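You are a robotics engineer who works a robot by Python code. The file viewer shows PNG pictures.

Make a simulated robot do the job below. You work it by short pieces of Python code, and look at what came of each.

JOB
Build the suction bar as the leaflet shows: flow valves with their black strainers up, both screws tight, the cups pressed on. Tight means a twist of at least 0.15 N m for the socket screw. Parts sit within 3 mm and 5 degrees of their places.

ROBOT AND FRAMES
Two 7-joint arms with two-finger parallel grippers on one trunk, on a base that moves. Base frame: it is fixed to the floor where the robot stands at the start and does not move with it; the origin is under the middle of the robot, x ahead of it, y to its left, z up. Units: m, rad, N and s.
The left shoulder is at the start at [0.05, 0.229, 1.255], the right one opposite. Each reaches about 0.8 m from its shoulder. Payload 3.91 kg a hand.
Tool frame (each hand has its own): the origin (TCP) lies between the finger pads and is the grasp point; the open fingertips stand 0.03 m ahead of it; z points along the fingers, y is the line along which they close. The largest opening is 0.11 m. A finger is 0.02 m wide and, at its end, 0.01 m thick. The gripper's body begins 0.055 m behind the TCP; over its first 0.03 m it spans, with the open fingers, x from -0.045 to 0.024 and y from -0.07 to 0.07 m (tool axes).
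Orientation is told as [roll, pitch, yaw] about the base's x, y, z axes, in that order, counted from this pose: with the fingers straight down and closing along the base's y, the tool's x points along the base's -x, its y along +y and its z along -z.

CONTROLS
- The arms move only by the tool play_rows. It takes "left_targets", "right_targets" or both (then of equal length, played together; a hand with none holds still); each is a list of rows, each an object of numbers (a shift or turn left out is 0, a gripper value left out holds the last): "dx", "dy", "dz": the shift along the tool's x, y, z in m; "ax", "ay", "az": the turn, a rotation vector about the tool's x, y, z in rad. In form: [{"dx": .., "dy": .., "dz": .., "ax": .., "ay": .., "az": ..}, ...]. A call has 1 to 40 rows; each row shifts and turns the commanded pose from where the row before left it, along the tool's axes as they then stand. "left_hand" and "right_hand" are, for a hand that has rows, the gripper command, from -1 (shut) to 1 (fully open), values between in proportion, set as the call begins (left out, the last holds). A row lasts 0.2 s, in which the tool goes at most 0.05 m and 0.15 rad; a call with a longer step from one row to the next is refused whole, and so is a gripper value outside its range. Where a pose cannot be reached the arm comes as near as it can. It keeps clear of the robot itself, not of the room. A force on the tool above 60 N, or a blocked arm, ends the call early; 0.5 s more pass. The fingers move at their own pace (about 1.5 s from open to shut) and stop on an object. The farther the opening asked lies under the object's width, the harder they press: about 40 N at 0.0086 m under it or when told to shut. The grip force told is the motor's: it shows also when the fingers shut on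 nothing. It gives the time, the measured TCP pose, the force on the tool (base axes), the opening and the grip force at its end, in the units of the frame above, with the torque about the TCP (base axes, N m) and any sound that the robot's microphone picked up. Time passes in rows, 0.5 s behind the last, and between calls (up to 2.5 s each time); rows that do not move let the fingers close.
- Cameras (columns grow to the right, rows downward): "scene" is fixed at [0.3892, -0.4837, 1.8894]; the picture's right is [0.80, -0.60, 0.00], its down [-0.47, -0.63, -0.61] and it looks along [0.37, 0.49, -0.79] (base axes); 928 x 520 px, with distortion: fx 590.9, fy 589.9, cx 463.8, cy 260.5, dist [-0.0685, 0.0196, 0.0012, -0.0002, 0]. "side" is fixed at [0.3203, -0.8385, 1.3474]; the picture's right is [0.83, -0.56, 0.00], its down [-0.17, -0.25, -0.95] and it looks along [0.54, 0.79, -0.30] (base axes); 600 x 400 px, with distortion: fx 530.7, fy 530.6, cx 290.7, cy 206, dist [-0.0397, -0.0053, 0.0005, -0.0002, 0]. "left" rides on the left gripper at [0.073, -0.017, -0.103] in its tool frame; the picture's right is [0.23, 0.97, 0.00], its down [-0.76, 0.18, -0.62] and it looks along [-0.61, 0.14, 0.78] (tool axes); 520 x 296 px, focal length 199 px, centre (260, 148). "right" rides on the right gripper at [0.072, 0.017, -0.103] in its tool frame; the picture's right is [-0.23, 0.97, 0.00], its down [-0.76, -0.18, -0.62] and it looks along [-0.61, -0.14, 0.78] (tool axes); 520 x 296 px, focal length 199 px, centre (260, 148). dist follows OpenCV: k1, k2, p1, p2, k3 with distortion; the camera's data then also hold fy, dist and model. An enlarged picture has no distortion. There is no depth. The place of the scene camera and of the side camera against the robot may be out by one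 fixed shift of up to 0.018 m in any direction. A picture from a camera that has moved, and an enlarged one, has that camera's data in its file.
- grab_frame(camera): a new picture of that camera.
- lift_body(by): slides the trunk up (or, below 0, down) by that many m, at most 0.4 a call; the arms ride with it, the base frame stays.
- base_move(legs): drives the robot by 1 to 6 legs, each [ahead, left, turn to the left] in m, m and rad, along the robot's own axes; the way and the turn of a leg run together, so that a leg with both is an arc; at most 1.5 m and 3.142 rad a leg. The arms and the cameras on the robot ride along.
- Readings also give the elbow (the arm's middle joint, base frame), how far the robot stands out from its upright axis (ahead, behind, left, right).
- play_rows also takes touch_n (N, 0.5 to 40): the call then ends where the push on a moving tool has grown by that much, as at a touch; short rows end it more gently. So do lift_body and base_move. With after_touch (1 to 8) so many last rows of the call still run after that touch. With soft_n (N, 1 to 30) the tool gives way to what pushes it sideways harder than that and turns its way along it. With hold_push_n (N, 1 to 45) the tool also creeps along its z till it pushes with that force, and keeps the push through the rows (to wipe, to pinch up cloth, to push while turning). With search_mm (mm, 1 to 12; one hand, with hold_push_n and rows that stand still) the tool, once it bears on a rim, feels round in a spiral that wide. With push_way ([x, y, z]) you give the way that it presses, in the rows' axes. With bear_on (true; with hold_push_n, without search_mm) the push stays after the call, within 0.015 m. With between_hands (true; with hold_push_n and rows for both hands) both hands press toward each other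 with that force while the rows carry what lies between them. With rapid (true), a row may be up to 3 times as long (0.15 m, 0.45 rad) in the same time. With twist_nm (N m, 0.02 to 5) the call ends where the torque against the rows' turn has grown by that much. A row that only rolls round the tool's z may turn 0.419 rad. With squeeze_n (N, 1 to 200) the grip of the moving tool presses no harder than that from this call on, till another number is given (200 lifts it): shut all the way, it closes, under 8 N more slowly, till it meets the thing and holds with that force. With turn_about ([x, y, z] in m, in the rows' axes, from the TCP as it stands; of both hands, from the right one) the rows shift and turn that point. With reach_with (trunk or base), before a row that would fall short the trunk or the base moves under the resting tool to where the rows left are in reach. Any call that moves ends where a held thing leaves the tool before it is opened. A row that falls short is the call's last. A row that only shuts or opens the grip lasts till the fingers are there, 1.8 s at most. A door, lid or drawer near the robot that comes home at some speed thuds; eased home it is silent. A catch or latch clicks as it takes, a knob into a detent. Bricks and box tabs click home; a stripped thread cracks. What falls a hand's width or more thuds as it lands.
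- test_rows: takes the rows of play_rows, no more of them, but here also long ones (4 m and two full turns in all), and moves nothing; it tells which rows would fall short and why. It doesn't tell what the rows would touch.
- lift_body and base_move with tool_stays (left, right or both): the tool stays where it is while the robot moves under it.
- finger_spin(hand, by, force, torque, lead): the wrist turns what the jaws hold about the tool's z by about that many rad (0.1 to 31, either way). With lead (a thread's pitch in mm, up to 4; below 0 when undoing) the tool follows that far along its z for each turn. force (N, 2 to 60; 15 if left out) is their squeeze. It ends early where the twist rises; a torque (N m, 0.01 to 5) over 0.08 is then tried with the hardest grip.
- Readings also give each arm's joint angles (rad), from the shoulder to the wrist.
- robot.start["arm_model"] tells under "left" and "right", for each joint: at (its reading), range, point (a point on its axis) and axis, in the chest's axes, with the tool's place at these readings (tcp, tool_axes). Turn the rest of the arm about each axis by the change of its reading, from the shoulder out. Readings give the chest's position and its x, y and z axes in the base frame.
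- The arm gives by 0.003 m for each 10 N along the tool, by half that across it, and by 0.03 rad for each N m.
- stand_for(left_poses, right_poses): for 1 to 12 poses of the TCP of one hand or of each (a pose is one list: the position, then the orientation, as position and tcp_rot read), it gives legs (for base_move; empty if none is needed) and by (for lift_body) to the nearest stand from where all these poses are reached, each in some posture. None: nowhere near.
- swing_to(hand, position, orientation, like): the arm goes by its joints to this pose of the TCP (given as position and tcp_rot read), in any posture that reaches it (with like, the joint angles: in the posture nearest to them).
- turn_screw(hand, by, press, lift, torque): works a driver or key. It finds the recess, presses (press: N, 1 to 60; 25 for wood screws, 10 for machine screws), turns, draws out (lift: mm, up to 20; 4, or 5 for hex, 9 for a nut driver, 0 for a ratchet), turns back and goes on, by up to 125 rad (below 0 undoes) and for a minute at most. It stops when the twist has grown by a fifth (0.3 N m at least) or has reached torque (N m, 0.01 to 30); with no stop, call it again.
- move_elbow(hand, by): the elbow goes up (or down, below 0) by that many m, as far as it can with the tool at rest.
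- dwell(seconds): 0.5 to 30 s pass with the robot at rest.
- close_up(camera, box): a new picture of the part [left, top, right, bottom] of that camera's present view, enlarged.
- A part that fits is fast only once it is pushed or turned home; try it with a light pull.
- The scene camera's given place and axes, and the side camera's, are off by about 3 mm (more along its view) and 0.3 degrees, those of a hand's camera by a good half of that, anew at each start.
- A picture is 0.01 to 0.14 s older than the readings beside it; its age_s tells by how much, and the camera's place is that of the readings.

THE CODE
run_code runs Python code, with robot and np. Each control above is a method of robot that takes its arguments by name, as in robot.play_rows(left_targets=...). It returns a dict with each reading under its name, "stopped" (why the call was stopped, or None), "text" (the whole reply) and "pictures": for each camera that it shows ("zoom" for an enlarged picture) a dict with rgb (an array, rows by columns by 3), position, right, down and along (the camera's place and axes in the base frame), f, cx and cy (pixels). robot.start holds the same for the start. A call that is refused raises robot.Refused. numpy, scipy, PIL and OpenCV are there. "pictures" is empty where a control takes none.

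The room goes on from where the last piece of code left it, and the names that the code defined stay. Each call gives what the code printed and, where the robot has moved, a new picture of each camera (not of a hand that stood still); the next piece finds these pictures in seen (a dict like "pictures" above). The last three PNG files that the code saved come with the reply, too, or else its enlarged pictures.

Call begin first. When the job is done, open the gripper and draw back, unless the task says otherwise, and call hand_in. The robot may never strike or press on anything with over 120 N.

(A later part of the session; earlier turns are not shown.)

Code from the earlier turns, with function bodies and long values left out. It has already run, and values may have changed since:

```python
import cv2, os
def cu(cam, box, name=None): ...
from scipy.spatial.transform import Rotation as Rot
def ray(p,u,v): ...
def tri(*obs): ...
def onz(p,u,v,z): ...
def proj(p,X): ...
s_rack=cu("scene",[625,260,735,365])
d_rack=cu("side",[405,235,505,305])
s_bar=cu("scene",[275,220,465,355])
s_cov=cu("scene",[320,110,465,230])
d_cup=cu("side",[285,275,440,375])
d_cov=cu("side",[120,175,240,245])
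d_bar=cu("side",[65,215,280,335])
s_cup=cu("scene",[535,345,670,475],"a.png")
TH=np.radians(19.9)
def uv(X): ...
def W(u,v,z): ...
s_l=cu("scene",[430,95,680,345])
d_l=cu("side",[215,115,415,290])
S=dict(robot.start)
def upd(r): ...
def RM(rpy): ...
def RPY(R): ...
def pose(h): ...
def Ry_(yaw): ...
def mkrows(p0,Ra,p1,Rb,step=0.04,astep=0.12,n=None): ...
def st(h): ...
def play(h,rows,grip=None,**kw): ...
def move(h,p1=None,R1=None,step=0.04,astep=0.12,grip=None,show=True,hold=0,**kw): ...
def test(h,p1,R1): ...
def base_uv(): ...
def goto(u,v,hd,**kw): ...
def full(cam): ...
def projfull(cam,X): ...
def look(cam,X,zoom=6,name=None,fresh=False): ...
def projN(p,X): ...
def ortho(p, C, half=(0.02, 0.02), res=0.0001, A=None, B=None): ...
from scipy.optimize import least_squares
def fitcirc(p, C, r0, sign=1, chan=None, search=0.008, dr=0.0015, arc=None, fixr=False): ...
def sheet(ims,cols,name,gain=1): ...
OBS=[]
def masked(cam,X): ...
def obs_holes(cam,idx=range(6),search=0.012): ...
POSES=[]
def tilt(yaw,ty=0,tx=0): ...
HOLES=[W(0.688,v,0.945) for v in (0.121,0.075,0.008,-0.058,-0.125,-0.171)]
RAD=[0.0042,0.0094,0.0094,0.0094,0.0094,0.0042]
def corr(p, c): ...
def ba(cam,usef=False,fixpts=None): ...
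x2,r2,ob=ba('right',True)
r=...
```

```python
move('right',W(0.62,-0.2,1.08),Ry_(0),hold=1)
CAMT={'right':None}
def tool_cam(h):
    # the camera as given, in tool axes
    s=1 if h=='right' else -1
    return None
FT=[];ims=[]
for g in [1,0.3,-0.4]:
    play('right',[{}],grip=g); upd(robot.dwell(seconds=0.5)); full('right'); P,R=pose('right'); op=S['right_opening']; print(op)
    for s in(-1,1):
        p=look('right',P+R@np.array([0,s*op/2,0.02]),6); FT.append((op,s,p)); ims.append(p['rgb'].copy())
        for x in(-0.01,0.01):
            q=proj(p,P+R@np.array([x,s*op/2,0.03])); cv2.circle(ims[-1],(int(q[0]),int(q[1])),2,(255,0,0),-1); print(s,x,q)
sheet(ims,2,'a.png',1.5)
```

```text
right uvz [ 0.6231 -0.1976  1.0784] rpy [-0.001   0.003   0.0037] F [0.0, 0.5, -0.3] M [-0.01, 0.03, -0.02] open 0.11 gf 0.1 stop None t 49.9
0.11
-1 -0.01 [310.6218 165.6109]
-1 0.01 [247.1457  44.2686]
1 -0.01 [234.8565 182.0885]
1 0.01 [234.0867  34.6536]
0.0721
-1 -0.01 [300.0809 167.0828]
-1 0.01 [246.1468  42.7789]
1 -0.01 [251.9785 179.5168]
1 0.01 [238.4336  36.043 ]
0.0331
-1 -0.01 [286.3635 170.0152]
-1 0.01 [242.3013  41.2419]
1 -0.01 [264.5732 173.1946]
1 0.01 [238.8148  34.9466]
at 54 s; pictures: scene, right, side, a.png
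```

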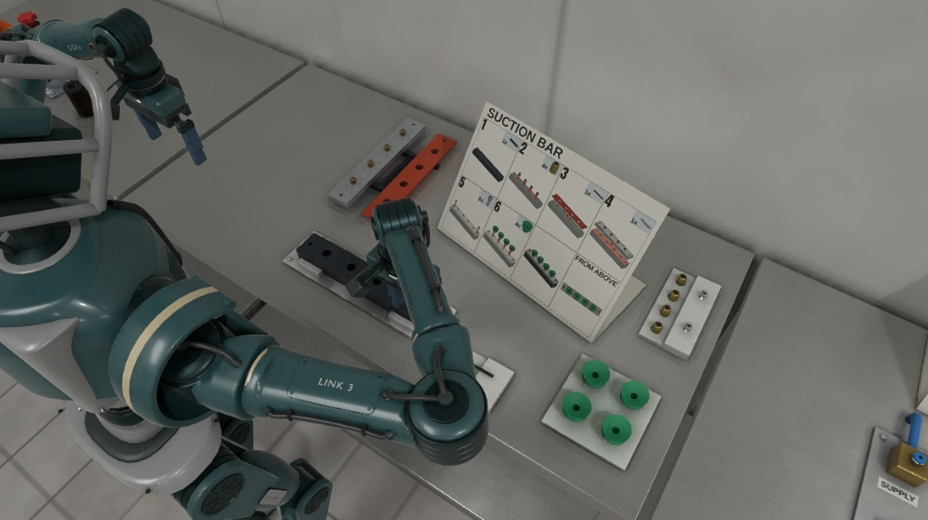

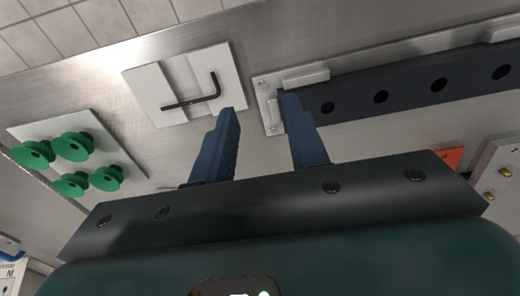

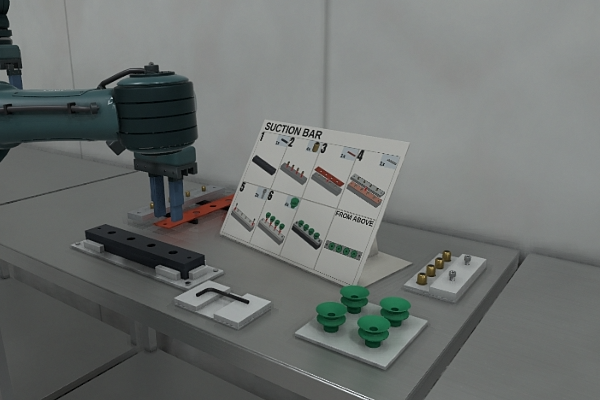

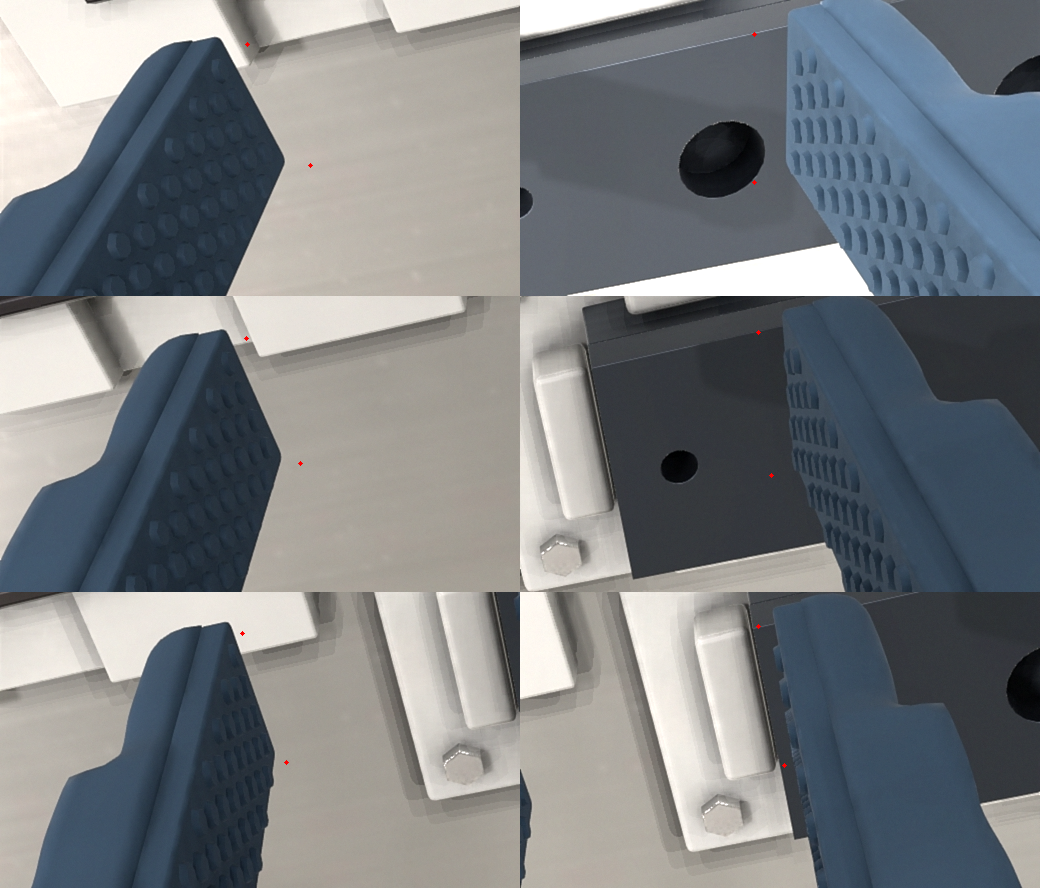

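```python
def camM(p):
    M=np.stack([p['right'],p['down'],p['along']],1); u_,_,vt=np.linalg.svd(M); return u_@vt
ps={}
for o in OBS: ps[o['pose']]=o['p']
tp=np.array([p['tcp'][1].T@(p['position']-p['tcp'][0]) for p in ps.values()]); print(tp.mean(0),tp.std(0))
tR=Rot.from_matrix([p['tcp'][1].T@camM(p) for p in ps.values()]); print(tR.mean().as_matrix(), (tR*tR.mean().inv()).as_rotvec().std(0))
NOM={'right':(np.array([0.0723,0.017,-0.1033]),tR.mean().as_matrix())}
def toolview(p,h,c=None):
    # the same picture, with its camera told in tool axes
    q=dict(p); q['position']=NOM[h][0]; q['right'],q['down'],q['along']=NOM[h][1].T
    return corr(q,CAL[h] if c is None else c)
FP=[(0,0.01,(220,37)),(0,-0.01,(285,161)),(1,0.01,(268,11)),(1,-0.01,(266,166)),(2,0.01,(223,33)),(2,-0.01,(281,162)),(3,0.01,(263,15)),(4,0.01,(229,30)),(4,-0.01,(275,164)),(5,0.01,(253,16))]
def fres(c,g):
    out=[]
    for k,x,px in FP:
        op,s,p=FT[k]; q=toolview(p,'right',c); X=np.array([np.sign(x)*(0.01+g[0]),s*(op/2+g[1]),0.03+g[2]]); o_,d=ray(q,px[0]+.5,px[1]+.5); out+=list(np.cross(X-o_,d)*1000)
    return np.array(out)
def f1(x):
    c=np.r_[x[:6],0]; return np.r_[fres(c,x[6:])/0.15,c[:3]/[0.002,0.002,0.004],c[3:6]/0.004,x[6:]/[0.0005,0.001,0.0005]]
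s=least_squares(f1,np.zeros(9),x_scale=0.001); print('fingers only',s.x*1000,np.sqrt(np.mean(fres(np.r_[s.x[:6],0],s.x[6:])**2)))
ob=[o for o in OBS if o['cam']=='right' and o['f']['q']>0.925]; NP=len(POSES)
def f2(x):
    c=np.r_[x[:6],0]; g=x[6:9]; b=x[9:15]; E=x[15:].reshape(-1,6); out=[]
    e=np.array([-np.sin(b[3]),np.cos(b[3]),0]); offs=np.array([b[5],1.5*b[4],.5*b[4],-.5*b[4],-1.5*b[4],-b[5]])
    for o in ob:
        q=corr(corr(o['p'],np.r_[E[o['pose']],0]),c); X=b[:3]+e*offs[o['id']]; o_,d=ray(q,*o['f']['px']); out+=list(np.cross(X-o_,d)*1000/0.08)
    return np.r_[out,(E/[.001,.001,.001,.002,.002,.002]).ravel(),f1(x[:9])]
s=least_squares(f2,np.r_[np.zeros(9),W(0.69,-0.025,0.944),TH,0.066,0.146,np.zeros(6*NP)],x_scale=0.001)
print(s.x[:9]*1000,uv(s.x[9:12]),np.degrees(s.x[12]),s.x[13:15]); print(np.sqrt(np.diag(np.linalg.inv(s.jac.T@s.jac)))[:15]*1000); print(s.x[15:].reshape(-1,6)*1000); print(np.sqrt(np.mean(s.fun[:3*len(ob)]**2)))
sol=s.x
```

```text
[ 0.0725  0.0171 -0.1043] [0.0008 0.0007 0.0009]
[[-0.2278 -0.7612 -0.6072]
 [ 0.9737 -0.1785 -0.1415]
 [-0.0007 -0.6235  0.7818]] [0.0016 0.0012 0.0013]
fingers only [-0.233   0.5389  5.34    0.2846  0.0336  0.0534 -0.2058  0.8397 -0.0442] 0.06723383045060047
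[-0.1237  0.6698  5.2596  0.9438 -0.6653 -0.2024 -0.2044  0.8597 -0.085 ] [ 0.6906 -0.0241  0.9415] 20.393733392597678 [0.0664 0.146 ]
[0.1911 0.3848 0.5496 1.6165 1.2256 0.9944 0.0617 0.1232 0.4685 0.3043 0.3068 0.9353 1.3111 0.2807 0.6185]
[[ 0.814  -0.655  -0.1414  0.4606 -0.3422  0.4878]
 [-0.4177  0.5926 -0.0128 -0.3812 -0.4582  0.3297]
 [-0.7419 -0.2535 -0.1149  0.2943 -0.4438 -0.5408]
 [ 0.6766  0.0387  0.703   0.243  -0.1597  0.978 ]
 [ 1.0545  0.8476 -1.8492 -0.9248  1.0555 -0.0057]
 [-0.5142 -0.6113  0.504   0.6114  0.1154 -0.6144]
 [-0.5888  0.8356  0.3538 -0.5506 -0.3695  0.6354]
 [-0.2001  0.2392 -0.0635 -0.2932  0.3656 -1.4604]
 [-0.706  -0.4007  0.1626  0.3592 -0.2457 -0.7411]
 [-0.7754 -0.5852 -0.4757  0.4858 -0.7835  0.0561]
 [-0.0636  0.1987  0.9656 -0.0846 -0.6317  2.1841]
 [-0.1525 -0.1066 -0.0659 -0.306  -0.0703 -1.1661]
 [ 0.3306 -0.3611  0.0189  0.5011  0.8482 -0.4453]
 [-0.0772  0.0376 -0.3772 -0.1165 -0.023  -0.0311]]
0.16261365443700856
at 54 s; pictures: none, as the robot has not moved
```

```python
CAL={'right':np.r_[sol[:6],0],'left':np.zeros(7)}
BARC=sol[9:12].copy(); TH=float(sol[12]); U=np.array([np.cos(TH),np.sin(TH),0]); V=np.array([-np.sin(TH),np.cos(TH),0])
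OFFS=np.array([0.146,0.0996,0.0332,-0.0332,-0.0996,-0.146])
HOLES=[BARC+V*o for o in OFFS]; print(uv(BARC))
_look=look
def look(cam,X,zoom=6,name=None,fresh=False):
    p=_look(cam,X,zoom,name,fresh)
    if p is not None and cam in CAL: 
        q=corr(p,CAL[cam]); q['raw']=p; return q
    return p
move('right',W(0.59,-0.15,1.15),Ry_(0.6))
r=goto(0.27,-0.30,0); r=goto(0.27,-0.30,np.radians(38)); st('right'); st('left'); print(uv(np.array(S['right_elbow'])))
```

```text
[ 0.6903 -0.03    0.9415]
right uvz [ 0.5876 -0.1511  1.1529] rpy [ 0.002  -0.004   0.6001] F [-1.2, -0.1, 0.7] M [0.03, -0.01, -0.01] open 0.0331 gf 0.0 stop None t 55.4
base [ 0.2708 -0.3007 -0.0099] None [0.368, 0.295, 0.507, 0.568]
base [ 0.2743 -0.2975  0.6481] None [0.368, 0.295, 0.507, 0.569]
right uvz [ 0.6729 -0.3059  1.1541] rpy [ 0.002  -0.003   1.2501] F [-0.4, 0.4, 0.0] M [0.0, 0.01, 0.0] open 0.0331 gf 0.0 stop None t 61.7
left uvz [0.4238 0.0176 1.2441] rpy [ 0.001  -0.001   0.6471] F [0.5, 0.5, 0.7] M [-0.01, 0.02, -0.02] open 0.1102 gf 0.0 stop None t 61.7
[ 0.7208 -0.6036  1.3028]
at 62 s; pictures: scene, right, left, side
```

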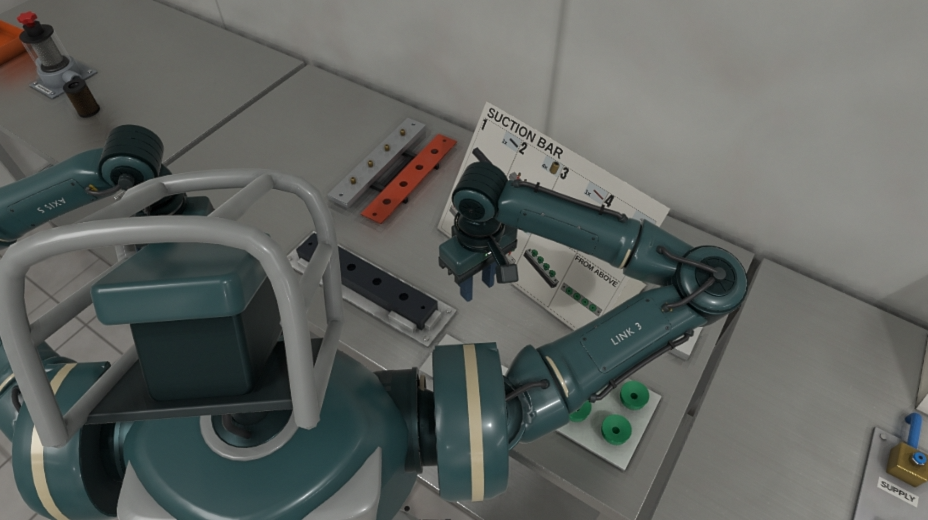

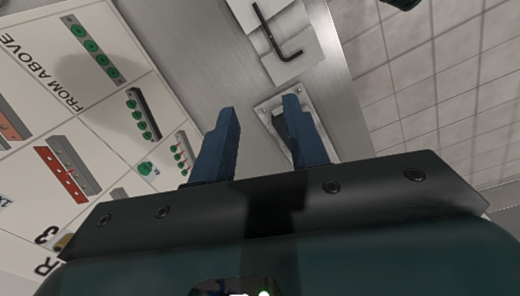

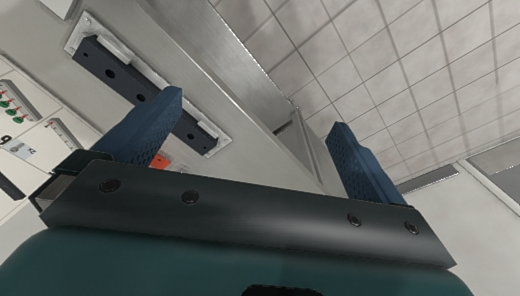

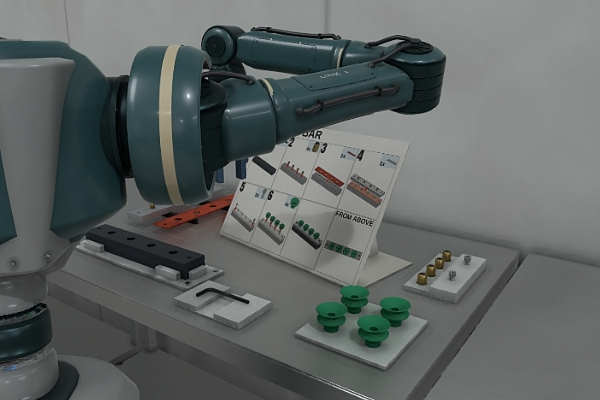

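```python
p1=cu('right',[0,0,140,110]); p2=cu('right',[0,110,140,220]); p3=cu('right',[100,75,210,185]); p4=cu('right',[40,20,170,130])
sheet([np.rot90(p['rgb'],2) for p in(p1,p2,p3,p4)],2,'a.png',1.3)
r=goto(0.335,-0.30,np.radians(38)); st('right')
```

```text
base [ 0.2874 -0.2956  0.6441] stopped in leg 1: the robot was blocked (the scanner: something stands in the base's way); the commanded pose is now the measured one [0.368, 0.295, 0.507, 0.568]
right uvz [ 0.6888 -0.3053  1.1526] rpy [ 0.002  -0.003   1.2501] F [0.0, 0.6, 0.6] M [-0.01, 0.03, 0.02] open 0.0331 gf 0.0 stop stopped in leg 1: the robot was blocked (the scanner: something stands in the base's way); the commanded pose is now the measured one t 64.6
at 65 s; pictures: scene, right, left, side, a.png
```

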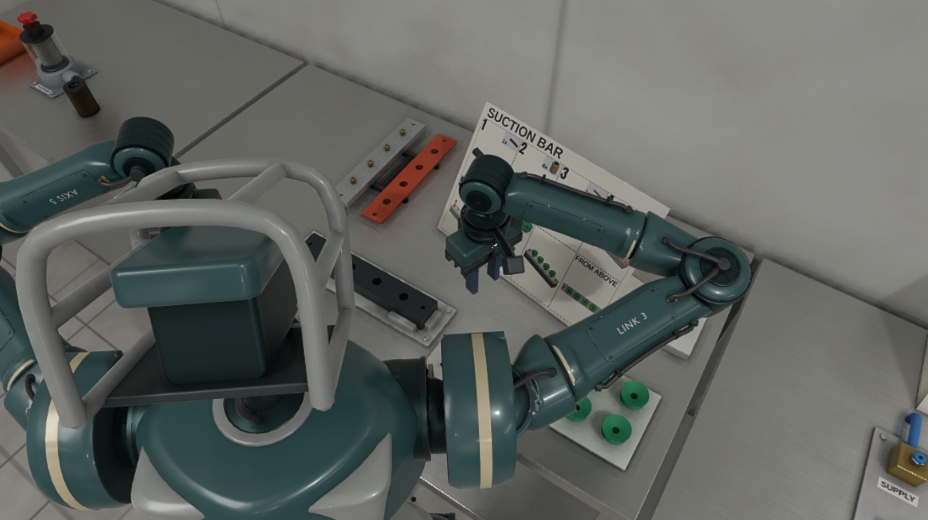

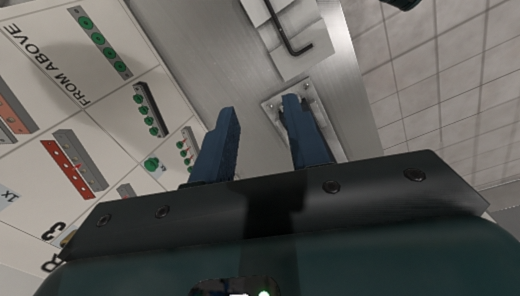

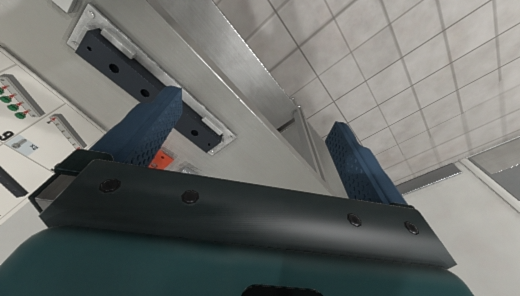

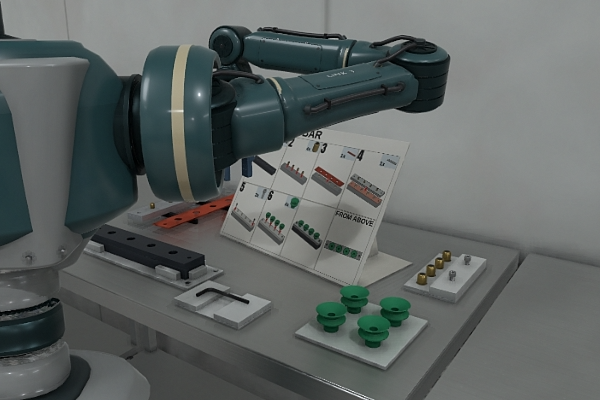

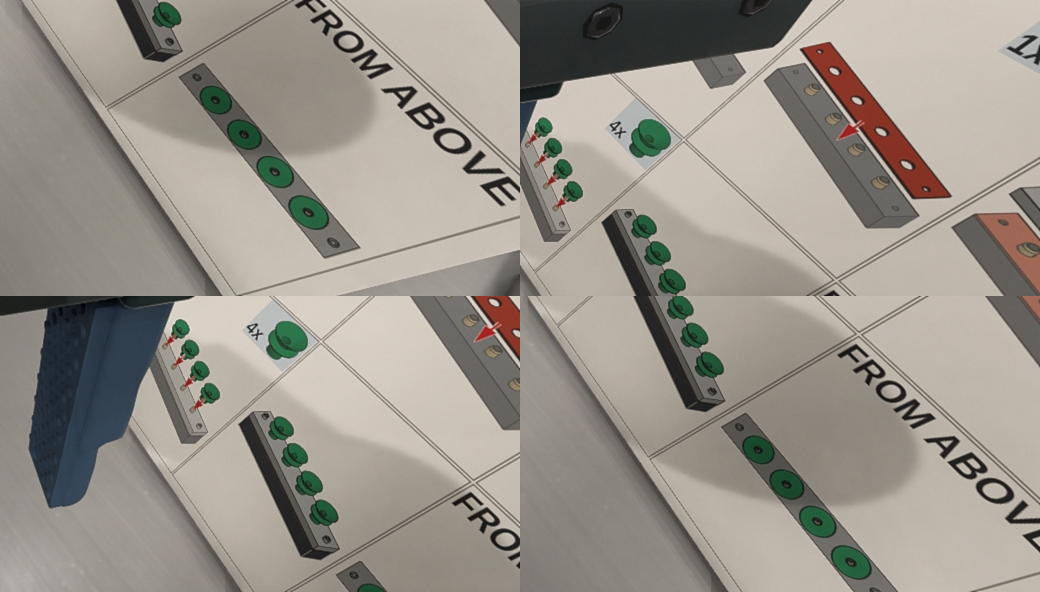

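```python
def path(h,pts,step=0.04,astep=0.12,grip=None,hold=0,check=True,**kw):
    p0,Ra=pose(h); rows=[]
    for p1,R1 in pts:
        R1=Ra if R1 is None else R1; rows+=mkrows(p0,Ra,p1,R1,step,astep); p0,Ra=np.array(p1),R1
    if check and len(rows)<=40:
        t=robot.test_rows(**{h+'_targets':rows})['text']
        if 'every row is in reach' not in t: print('NOT MOVED:',t); raise RuntimeError('reach')
    rows+=[{}]*hold
    while rows:
        r=play(h,rows[:40],grip,**kw); rows=rows[40:]
        if r['stopped']: break
    st(h); print('   elbow',uv(np.array(S[h+'_elbow'])),'q',S[h+'_joint angles']); return r
HP=np.pi/2
r=path('right',[(W(0.74,-0.62,1.10),Ry_(HP)),(W(0.93,-0.64,1.03),Ry_(HP))],grip=0.2,hold=2)
full('right')
```

```text
right uvz [ 0.9327 -0.6386  1.0325] rpy [-0.001   0.003   1.5721] F [-0.3, -0.5, -0.3] M [0.01, -0.01, -0.01] open 0.0661 gf 0.0 stop None t 69.0
   elbow [ 0.6419 -0.7093  1.2562] q [1.529, 1.681, -1.648, 1.342, 1.6, -1.454, -1.267]
at 69 s; pictures: scene, right, side
```

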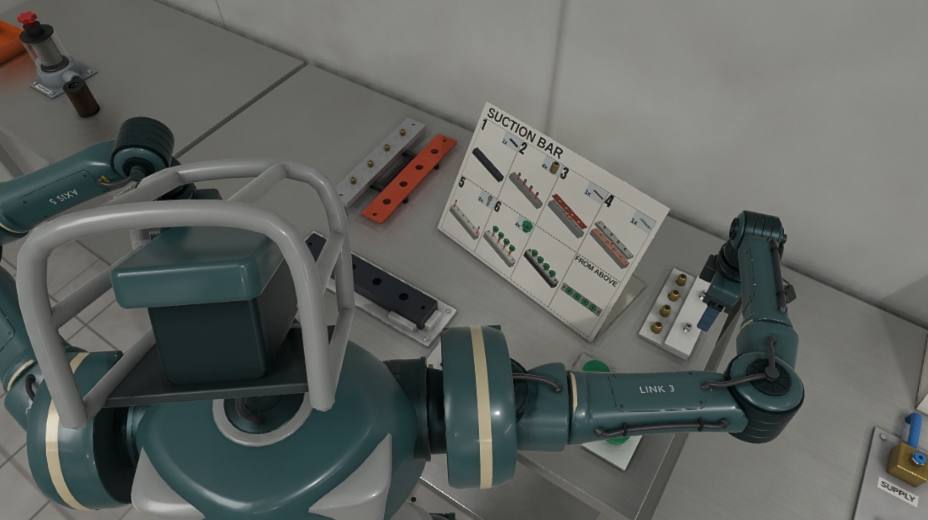

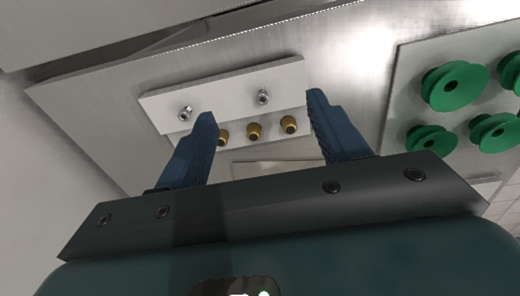

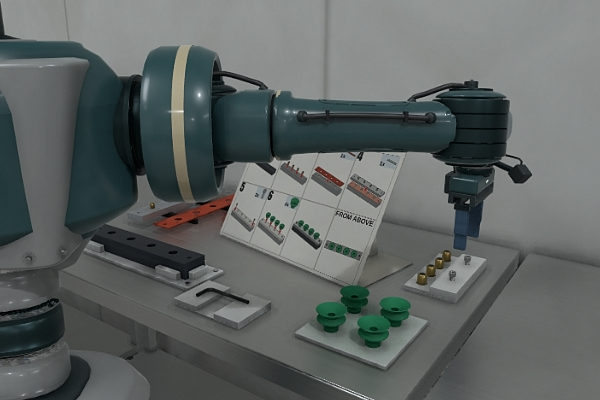

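```python
off=np.array([0.006,0.008,0.005])
VAL=[np.array(x)+off for x in ([1.0408,-0.2296,0.9273],[1.0835,-0.2131,0.9273],[1.1249,-0.1993,0.9267],[1.1686,-0.1814,0.9267])]
SCR=[np.array(x)+off for x in ([1.08,-0.2674,0.9355],[1.1642,-0.2359,0.9353])]
play('right',[{}],grip=1); upd(robot.dwell(seconds=0.5))
VO=[];ims=[]
def obs_valves():
    full('right')
    for i,X in enumerate(VAL):
        if masked('right',X): continue
        p=look('right',X,6); f=fitcirc(p,X,0.0055,search=0.008,chan=[1,0,0])
        if f: print(i,uv(f['C']),round(f['r']*1000,2),f['q']); VO.append((i,p,f))
    ims.append(look('right',VAL[1],3.5)['rgb'])
obs_valves()
path('right',[(W(0.97,-0.60,1.02),tilt(HP,0.3))],hold=2); obs_valves()
path('right',[(W(0.97,-0.64,0.995),tilt(HP,-0.1))],hold=2); obs_valves()
path('right',[(W(0.90,-0.63,1.0),tilt(HP-0.6,0.0))],hold=2); obs_valves()
sheet(ims,2,'a.png',1.2)
for i in range(4):
    o=[(p,*f['px']) for j,p,f in VO if j==i and f['q']>0.7]
    if len(o)>1: X,e=tri(*o); print(i,uv(X),e)
```

```text
0 [ 0.9104 -0.5712  0.9323] 5.75 0.8194444444444444
1 [ 0.9564 -0.5705  0.9323] 5.73 0.8611111111111112
2 [ 0.9998 -0.5714  0.9317] 5.76 0.9305555555555556
right uvz [ 0.9693 -0.6026  1.0186] rpy [-0.003   0.296   1.5691] F [-0.2, 1.0, -0.2] M [0.02, 0.01, 0.0] open 0.1101 gf 0.1 stop None t 71.9
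   elbow [ 0.6968 -0.663   1.2511] q [1.48, 1.45, -1.656, 1.278, 1.347, -1.538, -1.073]
0 [ 0.9108 -0.5708  0.9323] 5.75 0.9583333333333334
1 [ 0.9566 -0.5705  0.9323] 6.07 0.7638888888888888
2 [ 0.9998 -0.5717  0.9317] 6.14 0.7222222222222222
3 [ 1.0465 -0.5697  0.9317] 5.74 1.0
right uvz [ 0.9686 -0.6374  0.9954] rpy [ 0.008  -0.103   1.5701] F [-0.3, 0.2, -0.1] M [0.02, -0.02, 0.0] open 0.1101 gf 0.0 stop None t 73.2
   elbow [ 0.6774 -0.6832  1.2488] q [1.391, 1.529, -1.649, 1.044, 1.801, -1.337, -1.447]
0 [ 0.911  -0.5718  0.9323] 5.78 0.8055555555555556
1 [ 0.957  -0.5711  0.9323] 5.76 0.8888888888888888
2 [ 1.0003 -0.5719  0.9317] 5.76 1.0
3 [ 1.0467 -0.5704  0.9317] 5.74 1.0
right uvz [ 0.901  -0.6287  0.9977] rpy [-0.009  -0.003   0.9741] F [0.5, -0.3, -0.2] M [0.0, -0.01, -0.02] open 0.1101 gf 0.0 stop None t 74.8
   elbow [ 0.621  -0.7209  1.2564] q [1.356, 1.758, -1.606, 1.513, 1.62, -1.321, -0.579]
0 [ 0.9109 -0.5704  0.9323] 5.72 0.9722222222222222
1 [ 0.9568 -0.5698  0.9323] 5.73 1.0
0 [ 0.9107 -0.5706  0.9317] [np.float64(0.31), np.float64(0.1), np.float64(0.45), np.float64(0.56)]
1 [ 0.9567 -0.5702  0.9319] [np.float64(0.25), np.float64(0.21), np.float64(0.45), np.float64(0.57)]
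2 [ 1.0001 -0.5713  0.9312] [np.float64(0.29), np.float64(0.22), np.float64(0.37)]
3 [ 1.0472 -0.5694  0.9306] [np.float64(0.15), np.float64(0.15)]
at 75 s; pictures: scene, right, side, a.png
```

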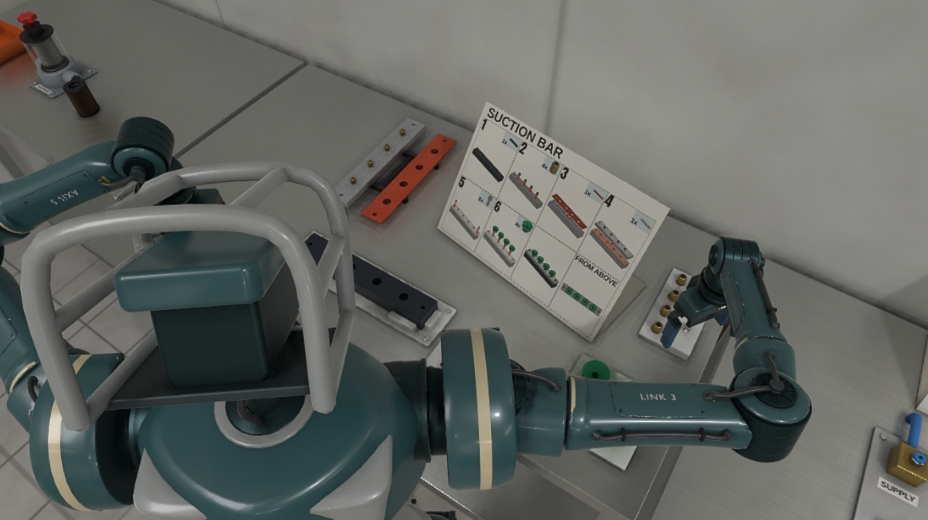

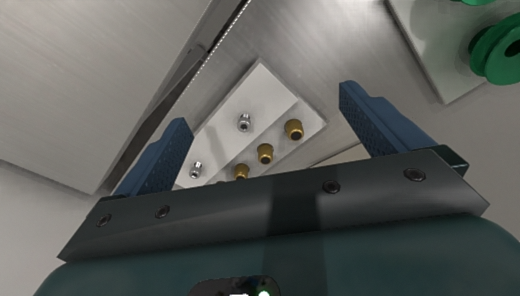

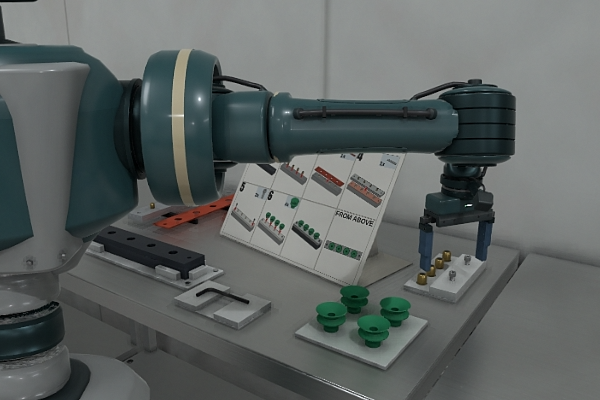

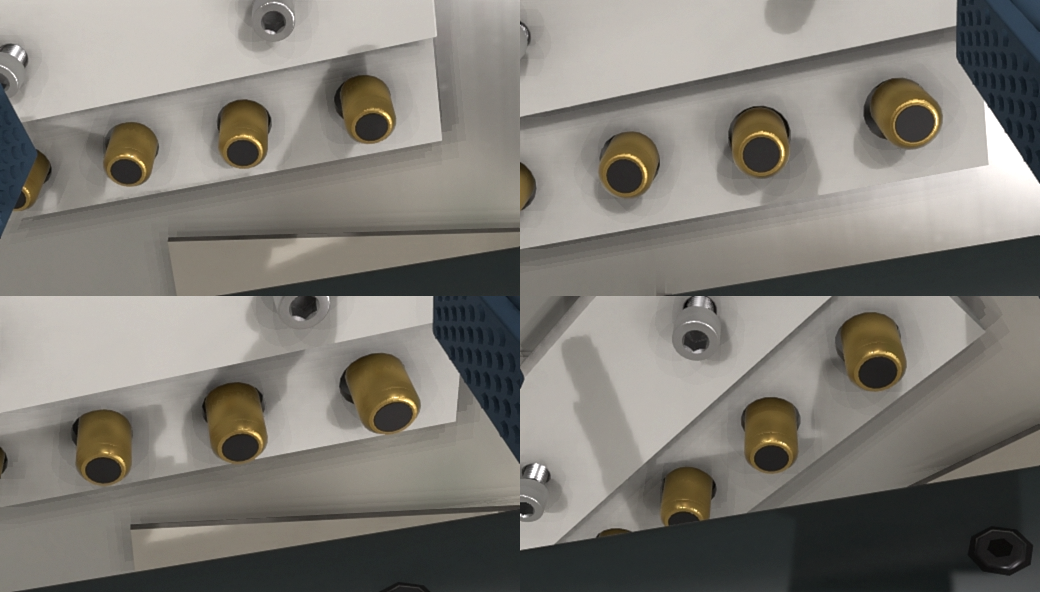

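```python
VAL=[W(0.9107,-0.5706,0.9316),W(0.9567,-0.5702,0.9316),W(1.0001,-0.5713,0.9316),W(1.0467,-0.5700,0.9316)]
pts={'scene':[],'side':[]}
for cam,pr,pb,vp,hp in [('scene',s_rack,s_bar,[(356,316),(397,233),(440,160),(477,80)],[(236,91),(300,127),(394,180),(492,236),(594,293),(667,334)]),('side',d_rack,d_bar,[(115,217),(164,171),(212,133),(253,91)],[(98,68),(133,79),(186,96),(243,115),(303,134),(348,148)])]:
    for X,px in zip(VAL,vp):
        f=fitcirc(pr,onz(pr,px[0]+.5,px[1]+.5,0.927),0.0057,search=0,chan=[1,0,0]); pts[cam].append((pr,f['px'] if f and f['q']>0.6 else np.array(px)+.5,X)); print(cam,px,f and (f['px'],f['q']))
    for X,px,r_ in zip(HOLES,hp,RAD):
        f=fitcirc(pb,onz(pb,px[0]+.5,px[1]+.5,0.936),r_,search=0); pts[cam].append((pb,f['px'] if f and f['q']>0.6 else np.array(px)+.5,X)); print(cam,px,f and (f['px'],f['q']))
CO=[((s_cov,245,366),(d_cov,95,211)),((s_cov,554,63),(d_cov,471,85)),((s_cov,389,450),(d_cov,225,268)),((s_cov,645,180),(d_cov,544,149)),((s_l,322,16),(d_l,186,10)),((s_l,700,236),(d_l,514,63)),((s_cup,357,245),(d_cup,178,156)),((s_cup,514,336),(d_cup,341,211))]
def f3(x):
    c={'scene':np.r_[x[:6],0],'side':np.r_[x[6:12],0]}; out=[]
    for cam in c:
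        for p,px,X in pts[cam]:
            o_,d=ray(corr(p,c[cam]),*px); out+=list(np.cross(X-o_,d)*1000/0.4)
    for a,b in CO:
        o1,d1=ray(corr(a[0],c['scene']),a[1]+.5,a[2]+.5); o2,d2=ray(corr(b[0],c['side']),b[1]+.5,b[2]+.5); n=np.cross(d1,d2); out.append((o1-o2)@n/np.linalg.norm(n)*1000/0.5)
    sh=x[12:]
    return np.r_[out,(x[:3]-camM(s_bar).T@sh)/[.003,.003,.006],x[3:6]/0.005,(x[6:9]-camM(d_bar).T@sh)/[.003,.003,.006],x[9:12]/0.005,sh/0.01]
s=least_squares(f3,np.zeros(15),x_scale=0.001); print(s.x*1000,np.sqrt(np.mean(s.fun[:68]**2)))
CAL['scene']=np.r_[s.x[:6],0]; CAL['side']=np.r_[s.x[6:12],0]
def T2(ps,a,pd,b):
    X,e=tri((corr(ps,CAL['scene']),a[0]+.5,a[1]+.5),(corr(pd,CAL['side']),b[0]+.5,b[1]+.5)); print(uv(X),float(e[0])); return X
print('screws'); SCR=[T2(s_rack,a,d_rack,b) for a,b in [((505,320),(285,206)),((582,160),(369,120))]]
print('rack'); [T2(s_rack,a,d_rack,b) for a,b in [((255,362),(8,281)),((255,375),(8,305)),((384,406),(153,288)),((506,468),(304,329)),((495,492),(299,385))]]
print('cover'); COV=[T2(s_cov,a,d_cov,b) for a,b in [((245,366),(95,211)),((296,295),(161,163)),((370,222),(254,133)),((440,154),(339,105)),((508,88),(418,80)),((554,63),(471,85)),((187,366),(36,211)),((271,404),(111,229)),((273,424),(113,257)),((608,67),(523,87))]]
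print('gasket'); GAS=[T2(s_cov,a,d_cov,b) for a,b in [((389,450),(225,268)),((441,395),(292,243)),((513,320),(381,210)),((580,249),(465,178)),((645,180),(544,149)),((330,449),(164,266)),((417,488),(245,287))]]
print('leaflet'); LEAF=[T2(s_l,a,d_l,b) for a,b in [((322,16),(186,10)),((700,236),(514,63)),((220,277),(84,269)),((537,513),(385,396)),((649,394),(520,335))]]
print('cups'); CUP=[T2(s_cup,a,d_cup,b) for a,b in [((357,245),(178,156)),((432,117),(267,87)),((584,201),(423,136)),((514,336),(341,211))]]
```

```text
scene (356, 316) (array([355.5408, 316.5971]), 0.5694444444444444)
scene (397, 233) (array([397.7553, 233.0919]), 0.6111111111111112)
scene (440, 160) (array([440.5198, 159.3897]), 0.5833333333333334)
scene (477, 80) (array([477.4159,  80.744 ]), 0.4305555555555556)
scene (236, 91) (array([236.6147,  91.4991]), 0.9722222222222222)
scene (300, 127) (array([300.4381, 127.4726]), 0.8888888888888888)
scene (394, 180) (array([394.8018, 180.6109]), 0.9166666666666666)
scene (492, 236) (array([492.689 , 235.8216]), 0.9305555555555556)
scene (594, 293) (array([594.4896, 293.1774]), 0.9027777777777778)
scene (667, 334) (array([667.7348, 334.4696]), 1.0)
side (115, 217) (array([113.8364, 217.6279]), 0.6388888888888888)
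side (164, 171) (array([163.3317, 171.8939]), 0.75)
side (212, 133) (array([212.0217, 132.5932]), 0.5833333333333334)
side (253, 91) (array([253.2863,  91.7838]), 0.6388888888888888)
side (98, 68) (array([97.8718, 67.869 ]), 0.5555555555555556)
side (133, 79) (array([132.9677,  79.2585]), 0.5)
side (186, 96) (array([186.3085,  96.3288]), 0.5416666666666666)
side (243, 115) (array([243.1602, 114.5387]), 0.5138888888888888)
side (303, 134) (array([303.7664, 134.0667]), 0.5972222222222222)
side (348, 148) (array([348.5598, 148.6315]), 0.5555555555555556)
[ 5.2314 -8.0823  7.2796  4.0955 -5.9051 -6.5703  7.4919 -3.6978  4.7646  6.1764 -3.1148 -3.8349  9.6039  2.9343  1.3248] 0.6526378372644505
screws
[ 0.9351 -0.6201  0.9393] 0.22
[ 1.0247 -0.6195  0.9398] 0.19
rack
[ 0.8842 -0.5455  0.9106] 0.29
[ 0.8837 -0.547   0.9025] 0.38
[ 0.8853 -0.5953  0.9217] 0.14
[ 0.886  -0.6446  0.921 ] 0.68
[ 0.887  -0.6453  0.9011] 0.03
cover
[0.8421 0.1638 0.931 ] 0.1
[0.8878 0.1646 0.9454] 0.39
[0.9545 0.1673 0.9456] 0.04
[1.0194 0.1691 0.9465] 0.14
[1.0861 0.1721 0.9461] 0.26
[1.1318 0.1738 0.9328] 0.12
[0.8257 0.19   0.9303] 0.09
[0.8285 0.1345 0.9306] 0.27
[0.8281 0.1352 0.9156] 0.27
[1.1461 0.1448 0.933 ] 0.12
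gasket
[0.8452 0.0708 0.9181] 0.05
[0.8914 0.0724 0.9182] 0.04
[0.9573 0.0746 0.9184] 0.43
[1.0225 0.0762 0.9194] 0.06
[1.0897 0.0787 0.9193] 0.31
[0.8286 0.0966 0.9185] 0.01
[0.8326 0.0423 0.9177] 0.09
leaflet
[ 1.0417 -0.0934  1.1677] 0.51
[ 0.9671 -0.5046  1.1656] 0.41
[ 0.8977 -0.0631  0.9049] 0.08
[ 0.817  -0.4767  0.9075] 2.06
[ 1.0071 -0.5121  0.9038] 0.14
cups
[ 0.6716 -0.5146  0.9334] 0.17
[ 0.746  -0.5154  0.9346] 0.19
[ 0.746  -0.5902  0.9339] 0.26
[ 0.6711 -0.5899  0.9335] 0.16
at 75 s; pictures: none, as the robot has not moved
```

```python
def tcp_from(p):
    raw=p['raw']; h=p['cam']; R=camM(raw)@NOM[h][1].T; return raw['position']-R@NOM[h][0], R
def G(op): return op/0.055-1
def rel(h,d,R,n=None,step=0.01,rv=None,hold=0,grip=None,show=True,**kw):
    # shift d (base axes) with the tool's axes R
    d=np.array(d,float); Rb=R if rv is None else Rot.from_rotvec(rv).as_matrix()@R
    rows=mkrows(np.zeros(3),R,d,Rb,step,0.08,n)+[{}]*hold
    r=play(h,rows,grip,**kw)
    if show: st(h)
    t=r['text']
    for l in t.split('\n'):
        if any(w in l.lower() for w in('sound','heard','click','thud','short','search','felt')): print('   >>',l)
    return r
def settle(s=0.5): return upd(robot.dwell(seconds=s))
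RV=tilt(HP,-0.15); GV=np.array([0,0,0.02])
def aim_valve(i):
    settle(); full('right'); p=look('right',VAL[i],6); f=fitcirc(p,VAL[i],0.00574,search=0.005,chan=[1,0,0]); P,R=tcp_from(p)
    d=f['C']-(P+R@GV); print('valve',uv(f['C']),f['r'],f['q'],'to go',uv(d)); return d,R,p
r=path('right',[(VAL[0]-RV@GV+[0,0,0.04]-0.03*V,RV),(VAL[0]-RV@GV+[0,0,0.03],RV)],grip=G(0.034),hold=3,step=0.03)
d,R,p=aim_valve(0)
```

```text
right uvz [ 0.9095 -0.5759  0.9824] rpy [ 0.006  -0.148   1.5711] F [-0.8, -0.8, 0.3] M [0.0, -0.01, 0.01] open 0.0342 gf 0.1 stop None t 77.1
   elbow [ 0.6416 -0.7101  1.2552] q [1.333, 1.681, -1.625, 1.487, 1.766, -1.229, -1.171]
valve [ 0.9105 -0.5705  0.9316] 0.005803007167720056 0.875 to go [ 0.0014  0.0029 -0.0334]
at 78 s; pictures: scene, right, side, 233_zoom.png
```

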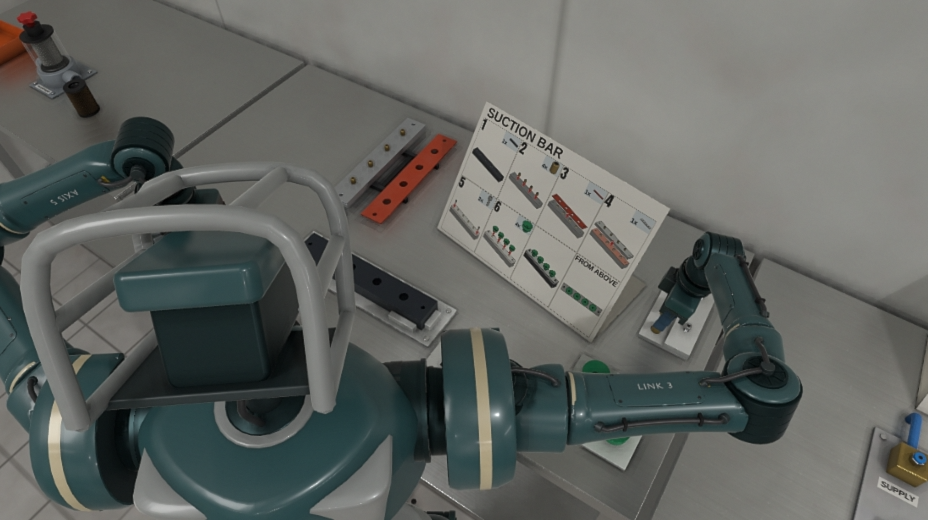

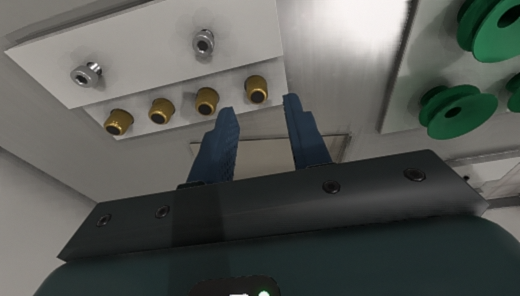

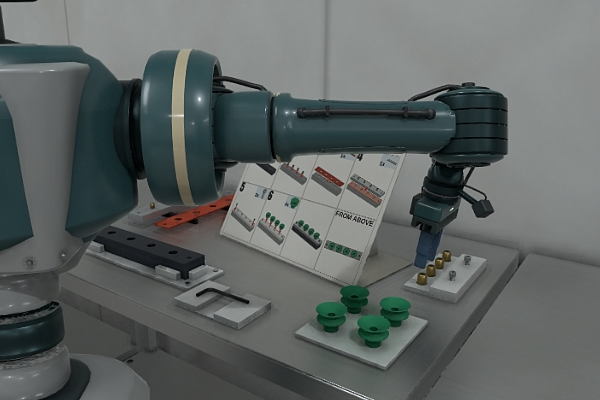

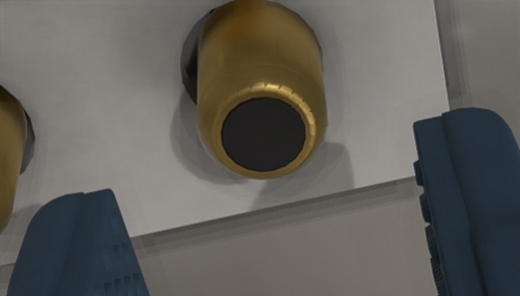

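```python
rel('right',d,R,step=0.006,touch_n=5,hold=2)
d,R,p=aim_valve(0)
q=look('side',VAL[0],6,fresh=True)
```

```text
right uvz [ 0.9108 -0.5709  0.9484] rpy [ 0.005  -0.149   1.5681] F [0.3, 0.1, 0.2] M [-0.03, 0.01, -0.02] open 0.0342 gf 0.1 stop None t 79.5
valve [ 0.9103 -0.5716  0.9316] 0.005731989940516872 1.0 to go [-0.001  -0.0029  0.0022]
at 80 s; pictures: scene, right, side, 238_zoom.png, 240_zoom.png
```

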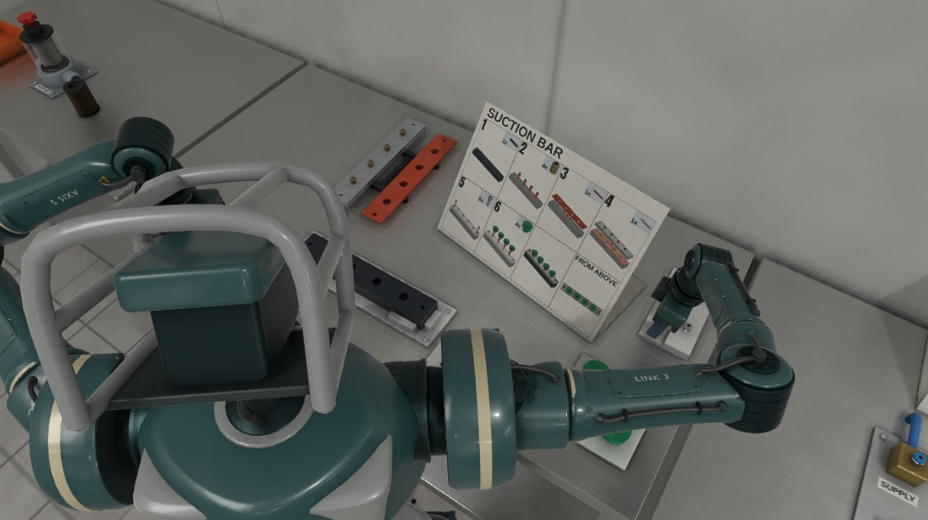

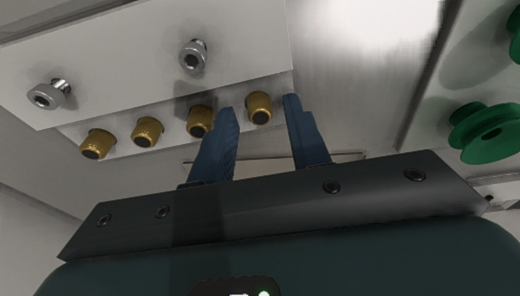

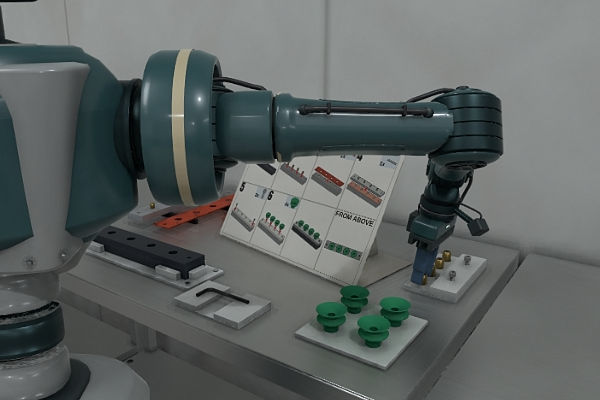

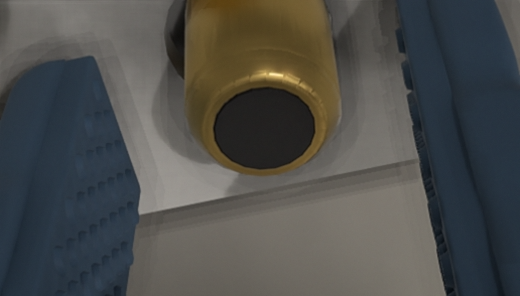

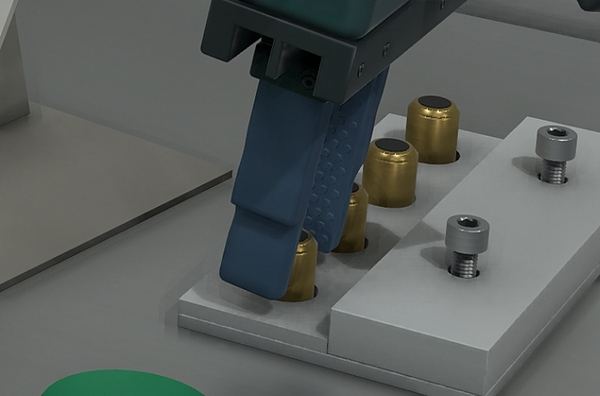

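```python
def byr(p,f,rt): return p['position']+(f['C']-p['position'])*rt/f['r']
def aim_valve(i):
    settle(); full('right'); p=look('right',VAL[i],6); f=fitcirc(p,VAL[i],0.00576,search=0.005,chan=[1,0,0],dr=0.0006); P,R=tcp_from(p)
    C=byr(p,f,0.00576) if f['q']>0.9 else f['C']; C=0.7*C+0.3*f['C']
    d=C-(P+R@GV); print('valve',uv(f['C']),round(f['r']*1000,3),f['q'],'to go',uv(d)); return d,R,p
d,R,p=aim_valve(0)
rel('right',d,R,hold=2); d,R,p=aim_valve(0)
r=play('right',[{}],grip=-1,squeeze_n=18); st('right')
def held_valve():
    settle(); full('right'); P,R=pose('right'); p=look('right',P+R@GV-[0,0,0.008],6); P,R=tcp_from(p)
    f=fitcirc(p,P+R@GV,0.00576,search=0.004,chan=[1,0,0],dr=0.0006); C=byr(p,f,0.00576); g=R.T@(C-P)
    print('held',g,R.T@(f['C']-P),f['r'],f['q']); return g
g=held_valve()
rel('right',[0,0,0.035],R,step=0.007,hold=2); g=held_valve(); q=look('side',VAL[0]+[0,0,0.01],6,fresh=True)
```

```text
valve [ 0.9103 -0.5716  0.9316] 5.714 1.0 to go [-0.001  -0.0025  0.0016]
right uvz [ 0.9099 -0.574   0.9486] rpy [ 0.005  -0.149   1.5681] F [0.9, 0.2, 0.7] M [0.06, 0.03, 0.01] open 0.0342 gf 0.1 stop None t 81.2
valve [ 0.911  -0.5709  0.9316] 6.022 0.6111111111111112 to go [-0.0007  0.0002  0.0015]
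right uvz [ 0.9106 -0.5748  0.9498] rpy [ 0.005  -0.149   1.5681] F [-0.1, 0.1, -0.4] M [0.01, 0.0, 0.05] open 0.0169 gf 15.9 stop None t 83.2
held [-0.0007  0.0001  0.0197] [-0.0009  0.0001  0.0201] 0.005781871091253797 1.0
right uvz [ 0.9113 -0.5744  0.9852] rpy [ 0.005  -0.147   1.5681] F [0.6, -0.4, -0.5] M [0.0, 0.01, -0.02] open 0.0169 gf 15.6 stop None t 85.2
held [-0.0005  0.0002  0.0195] [-0.0009  0.0001  0.0201] 0.005792584830204399 1.0
at 86 s; pictures: scene, right, side, 252_zoom.png, 256_zoom.png, 258_zoom.png
```

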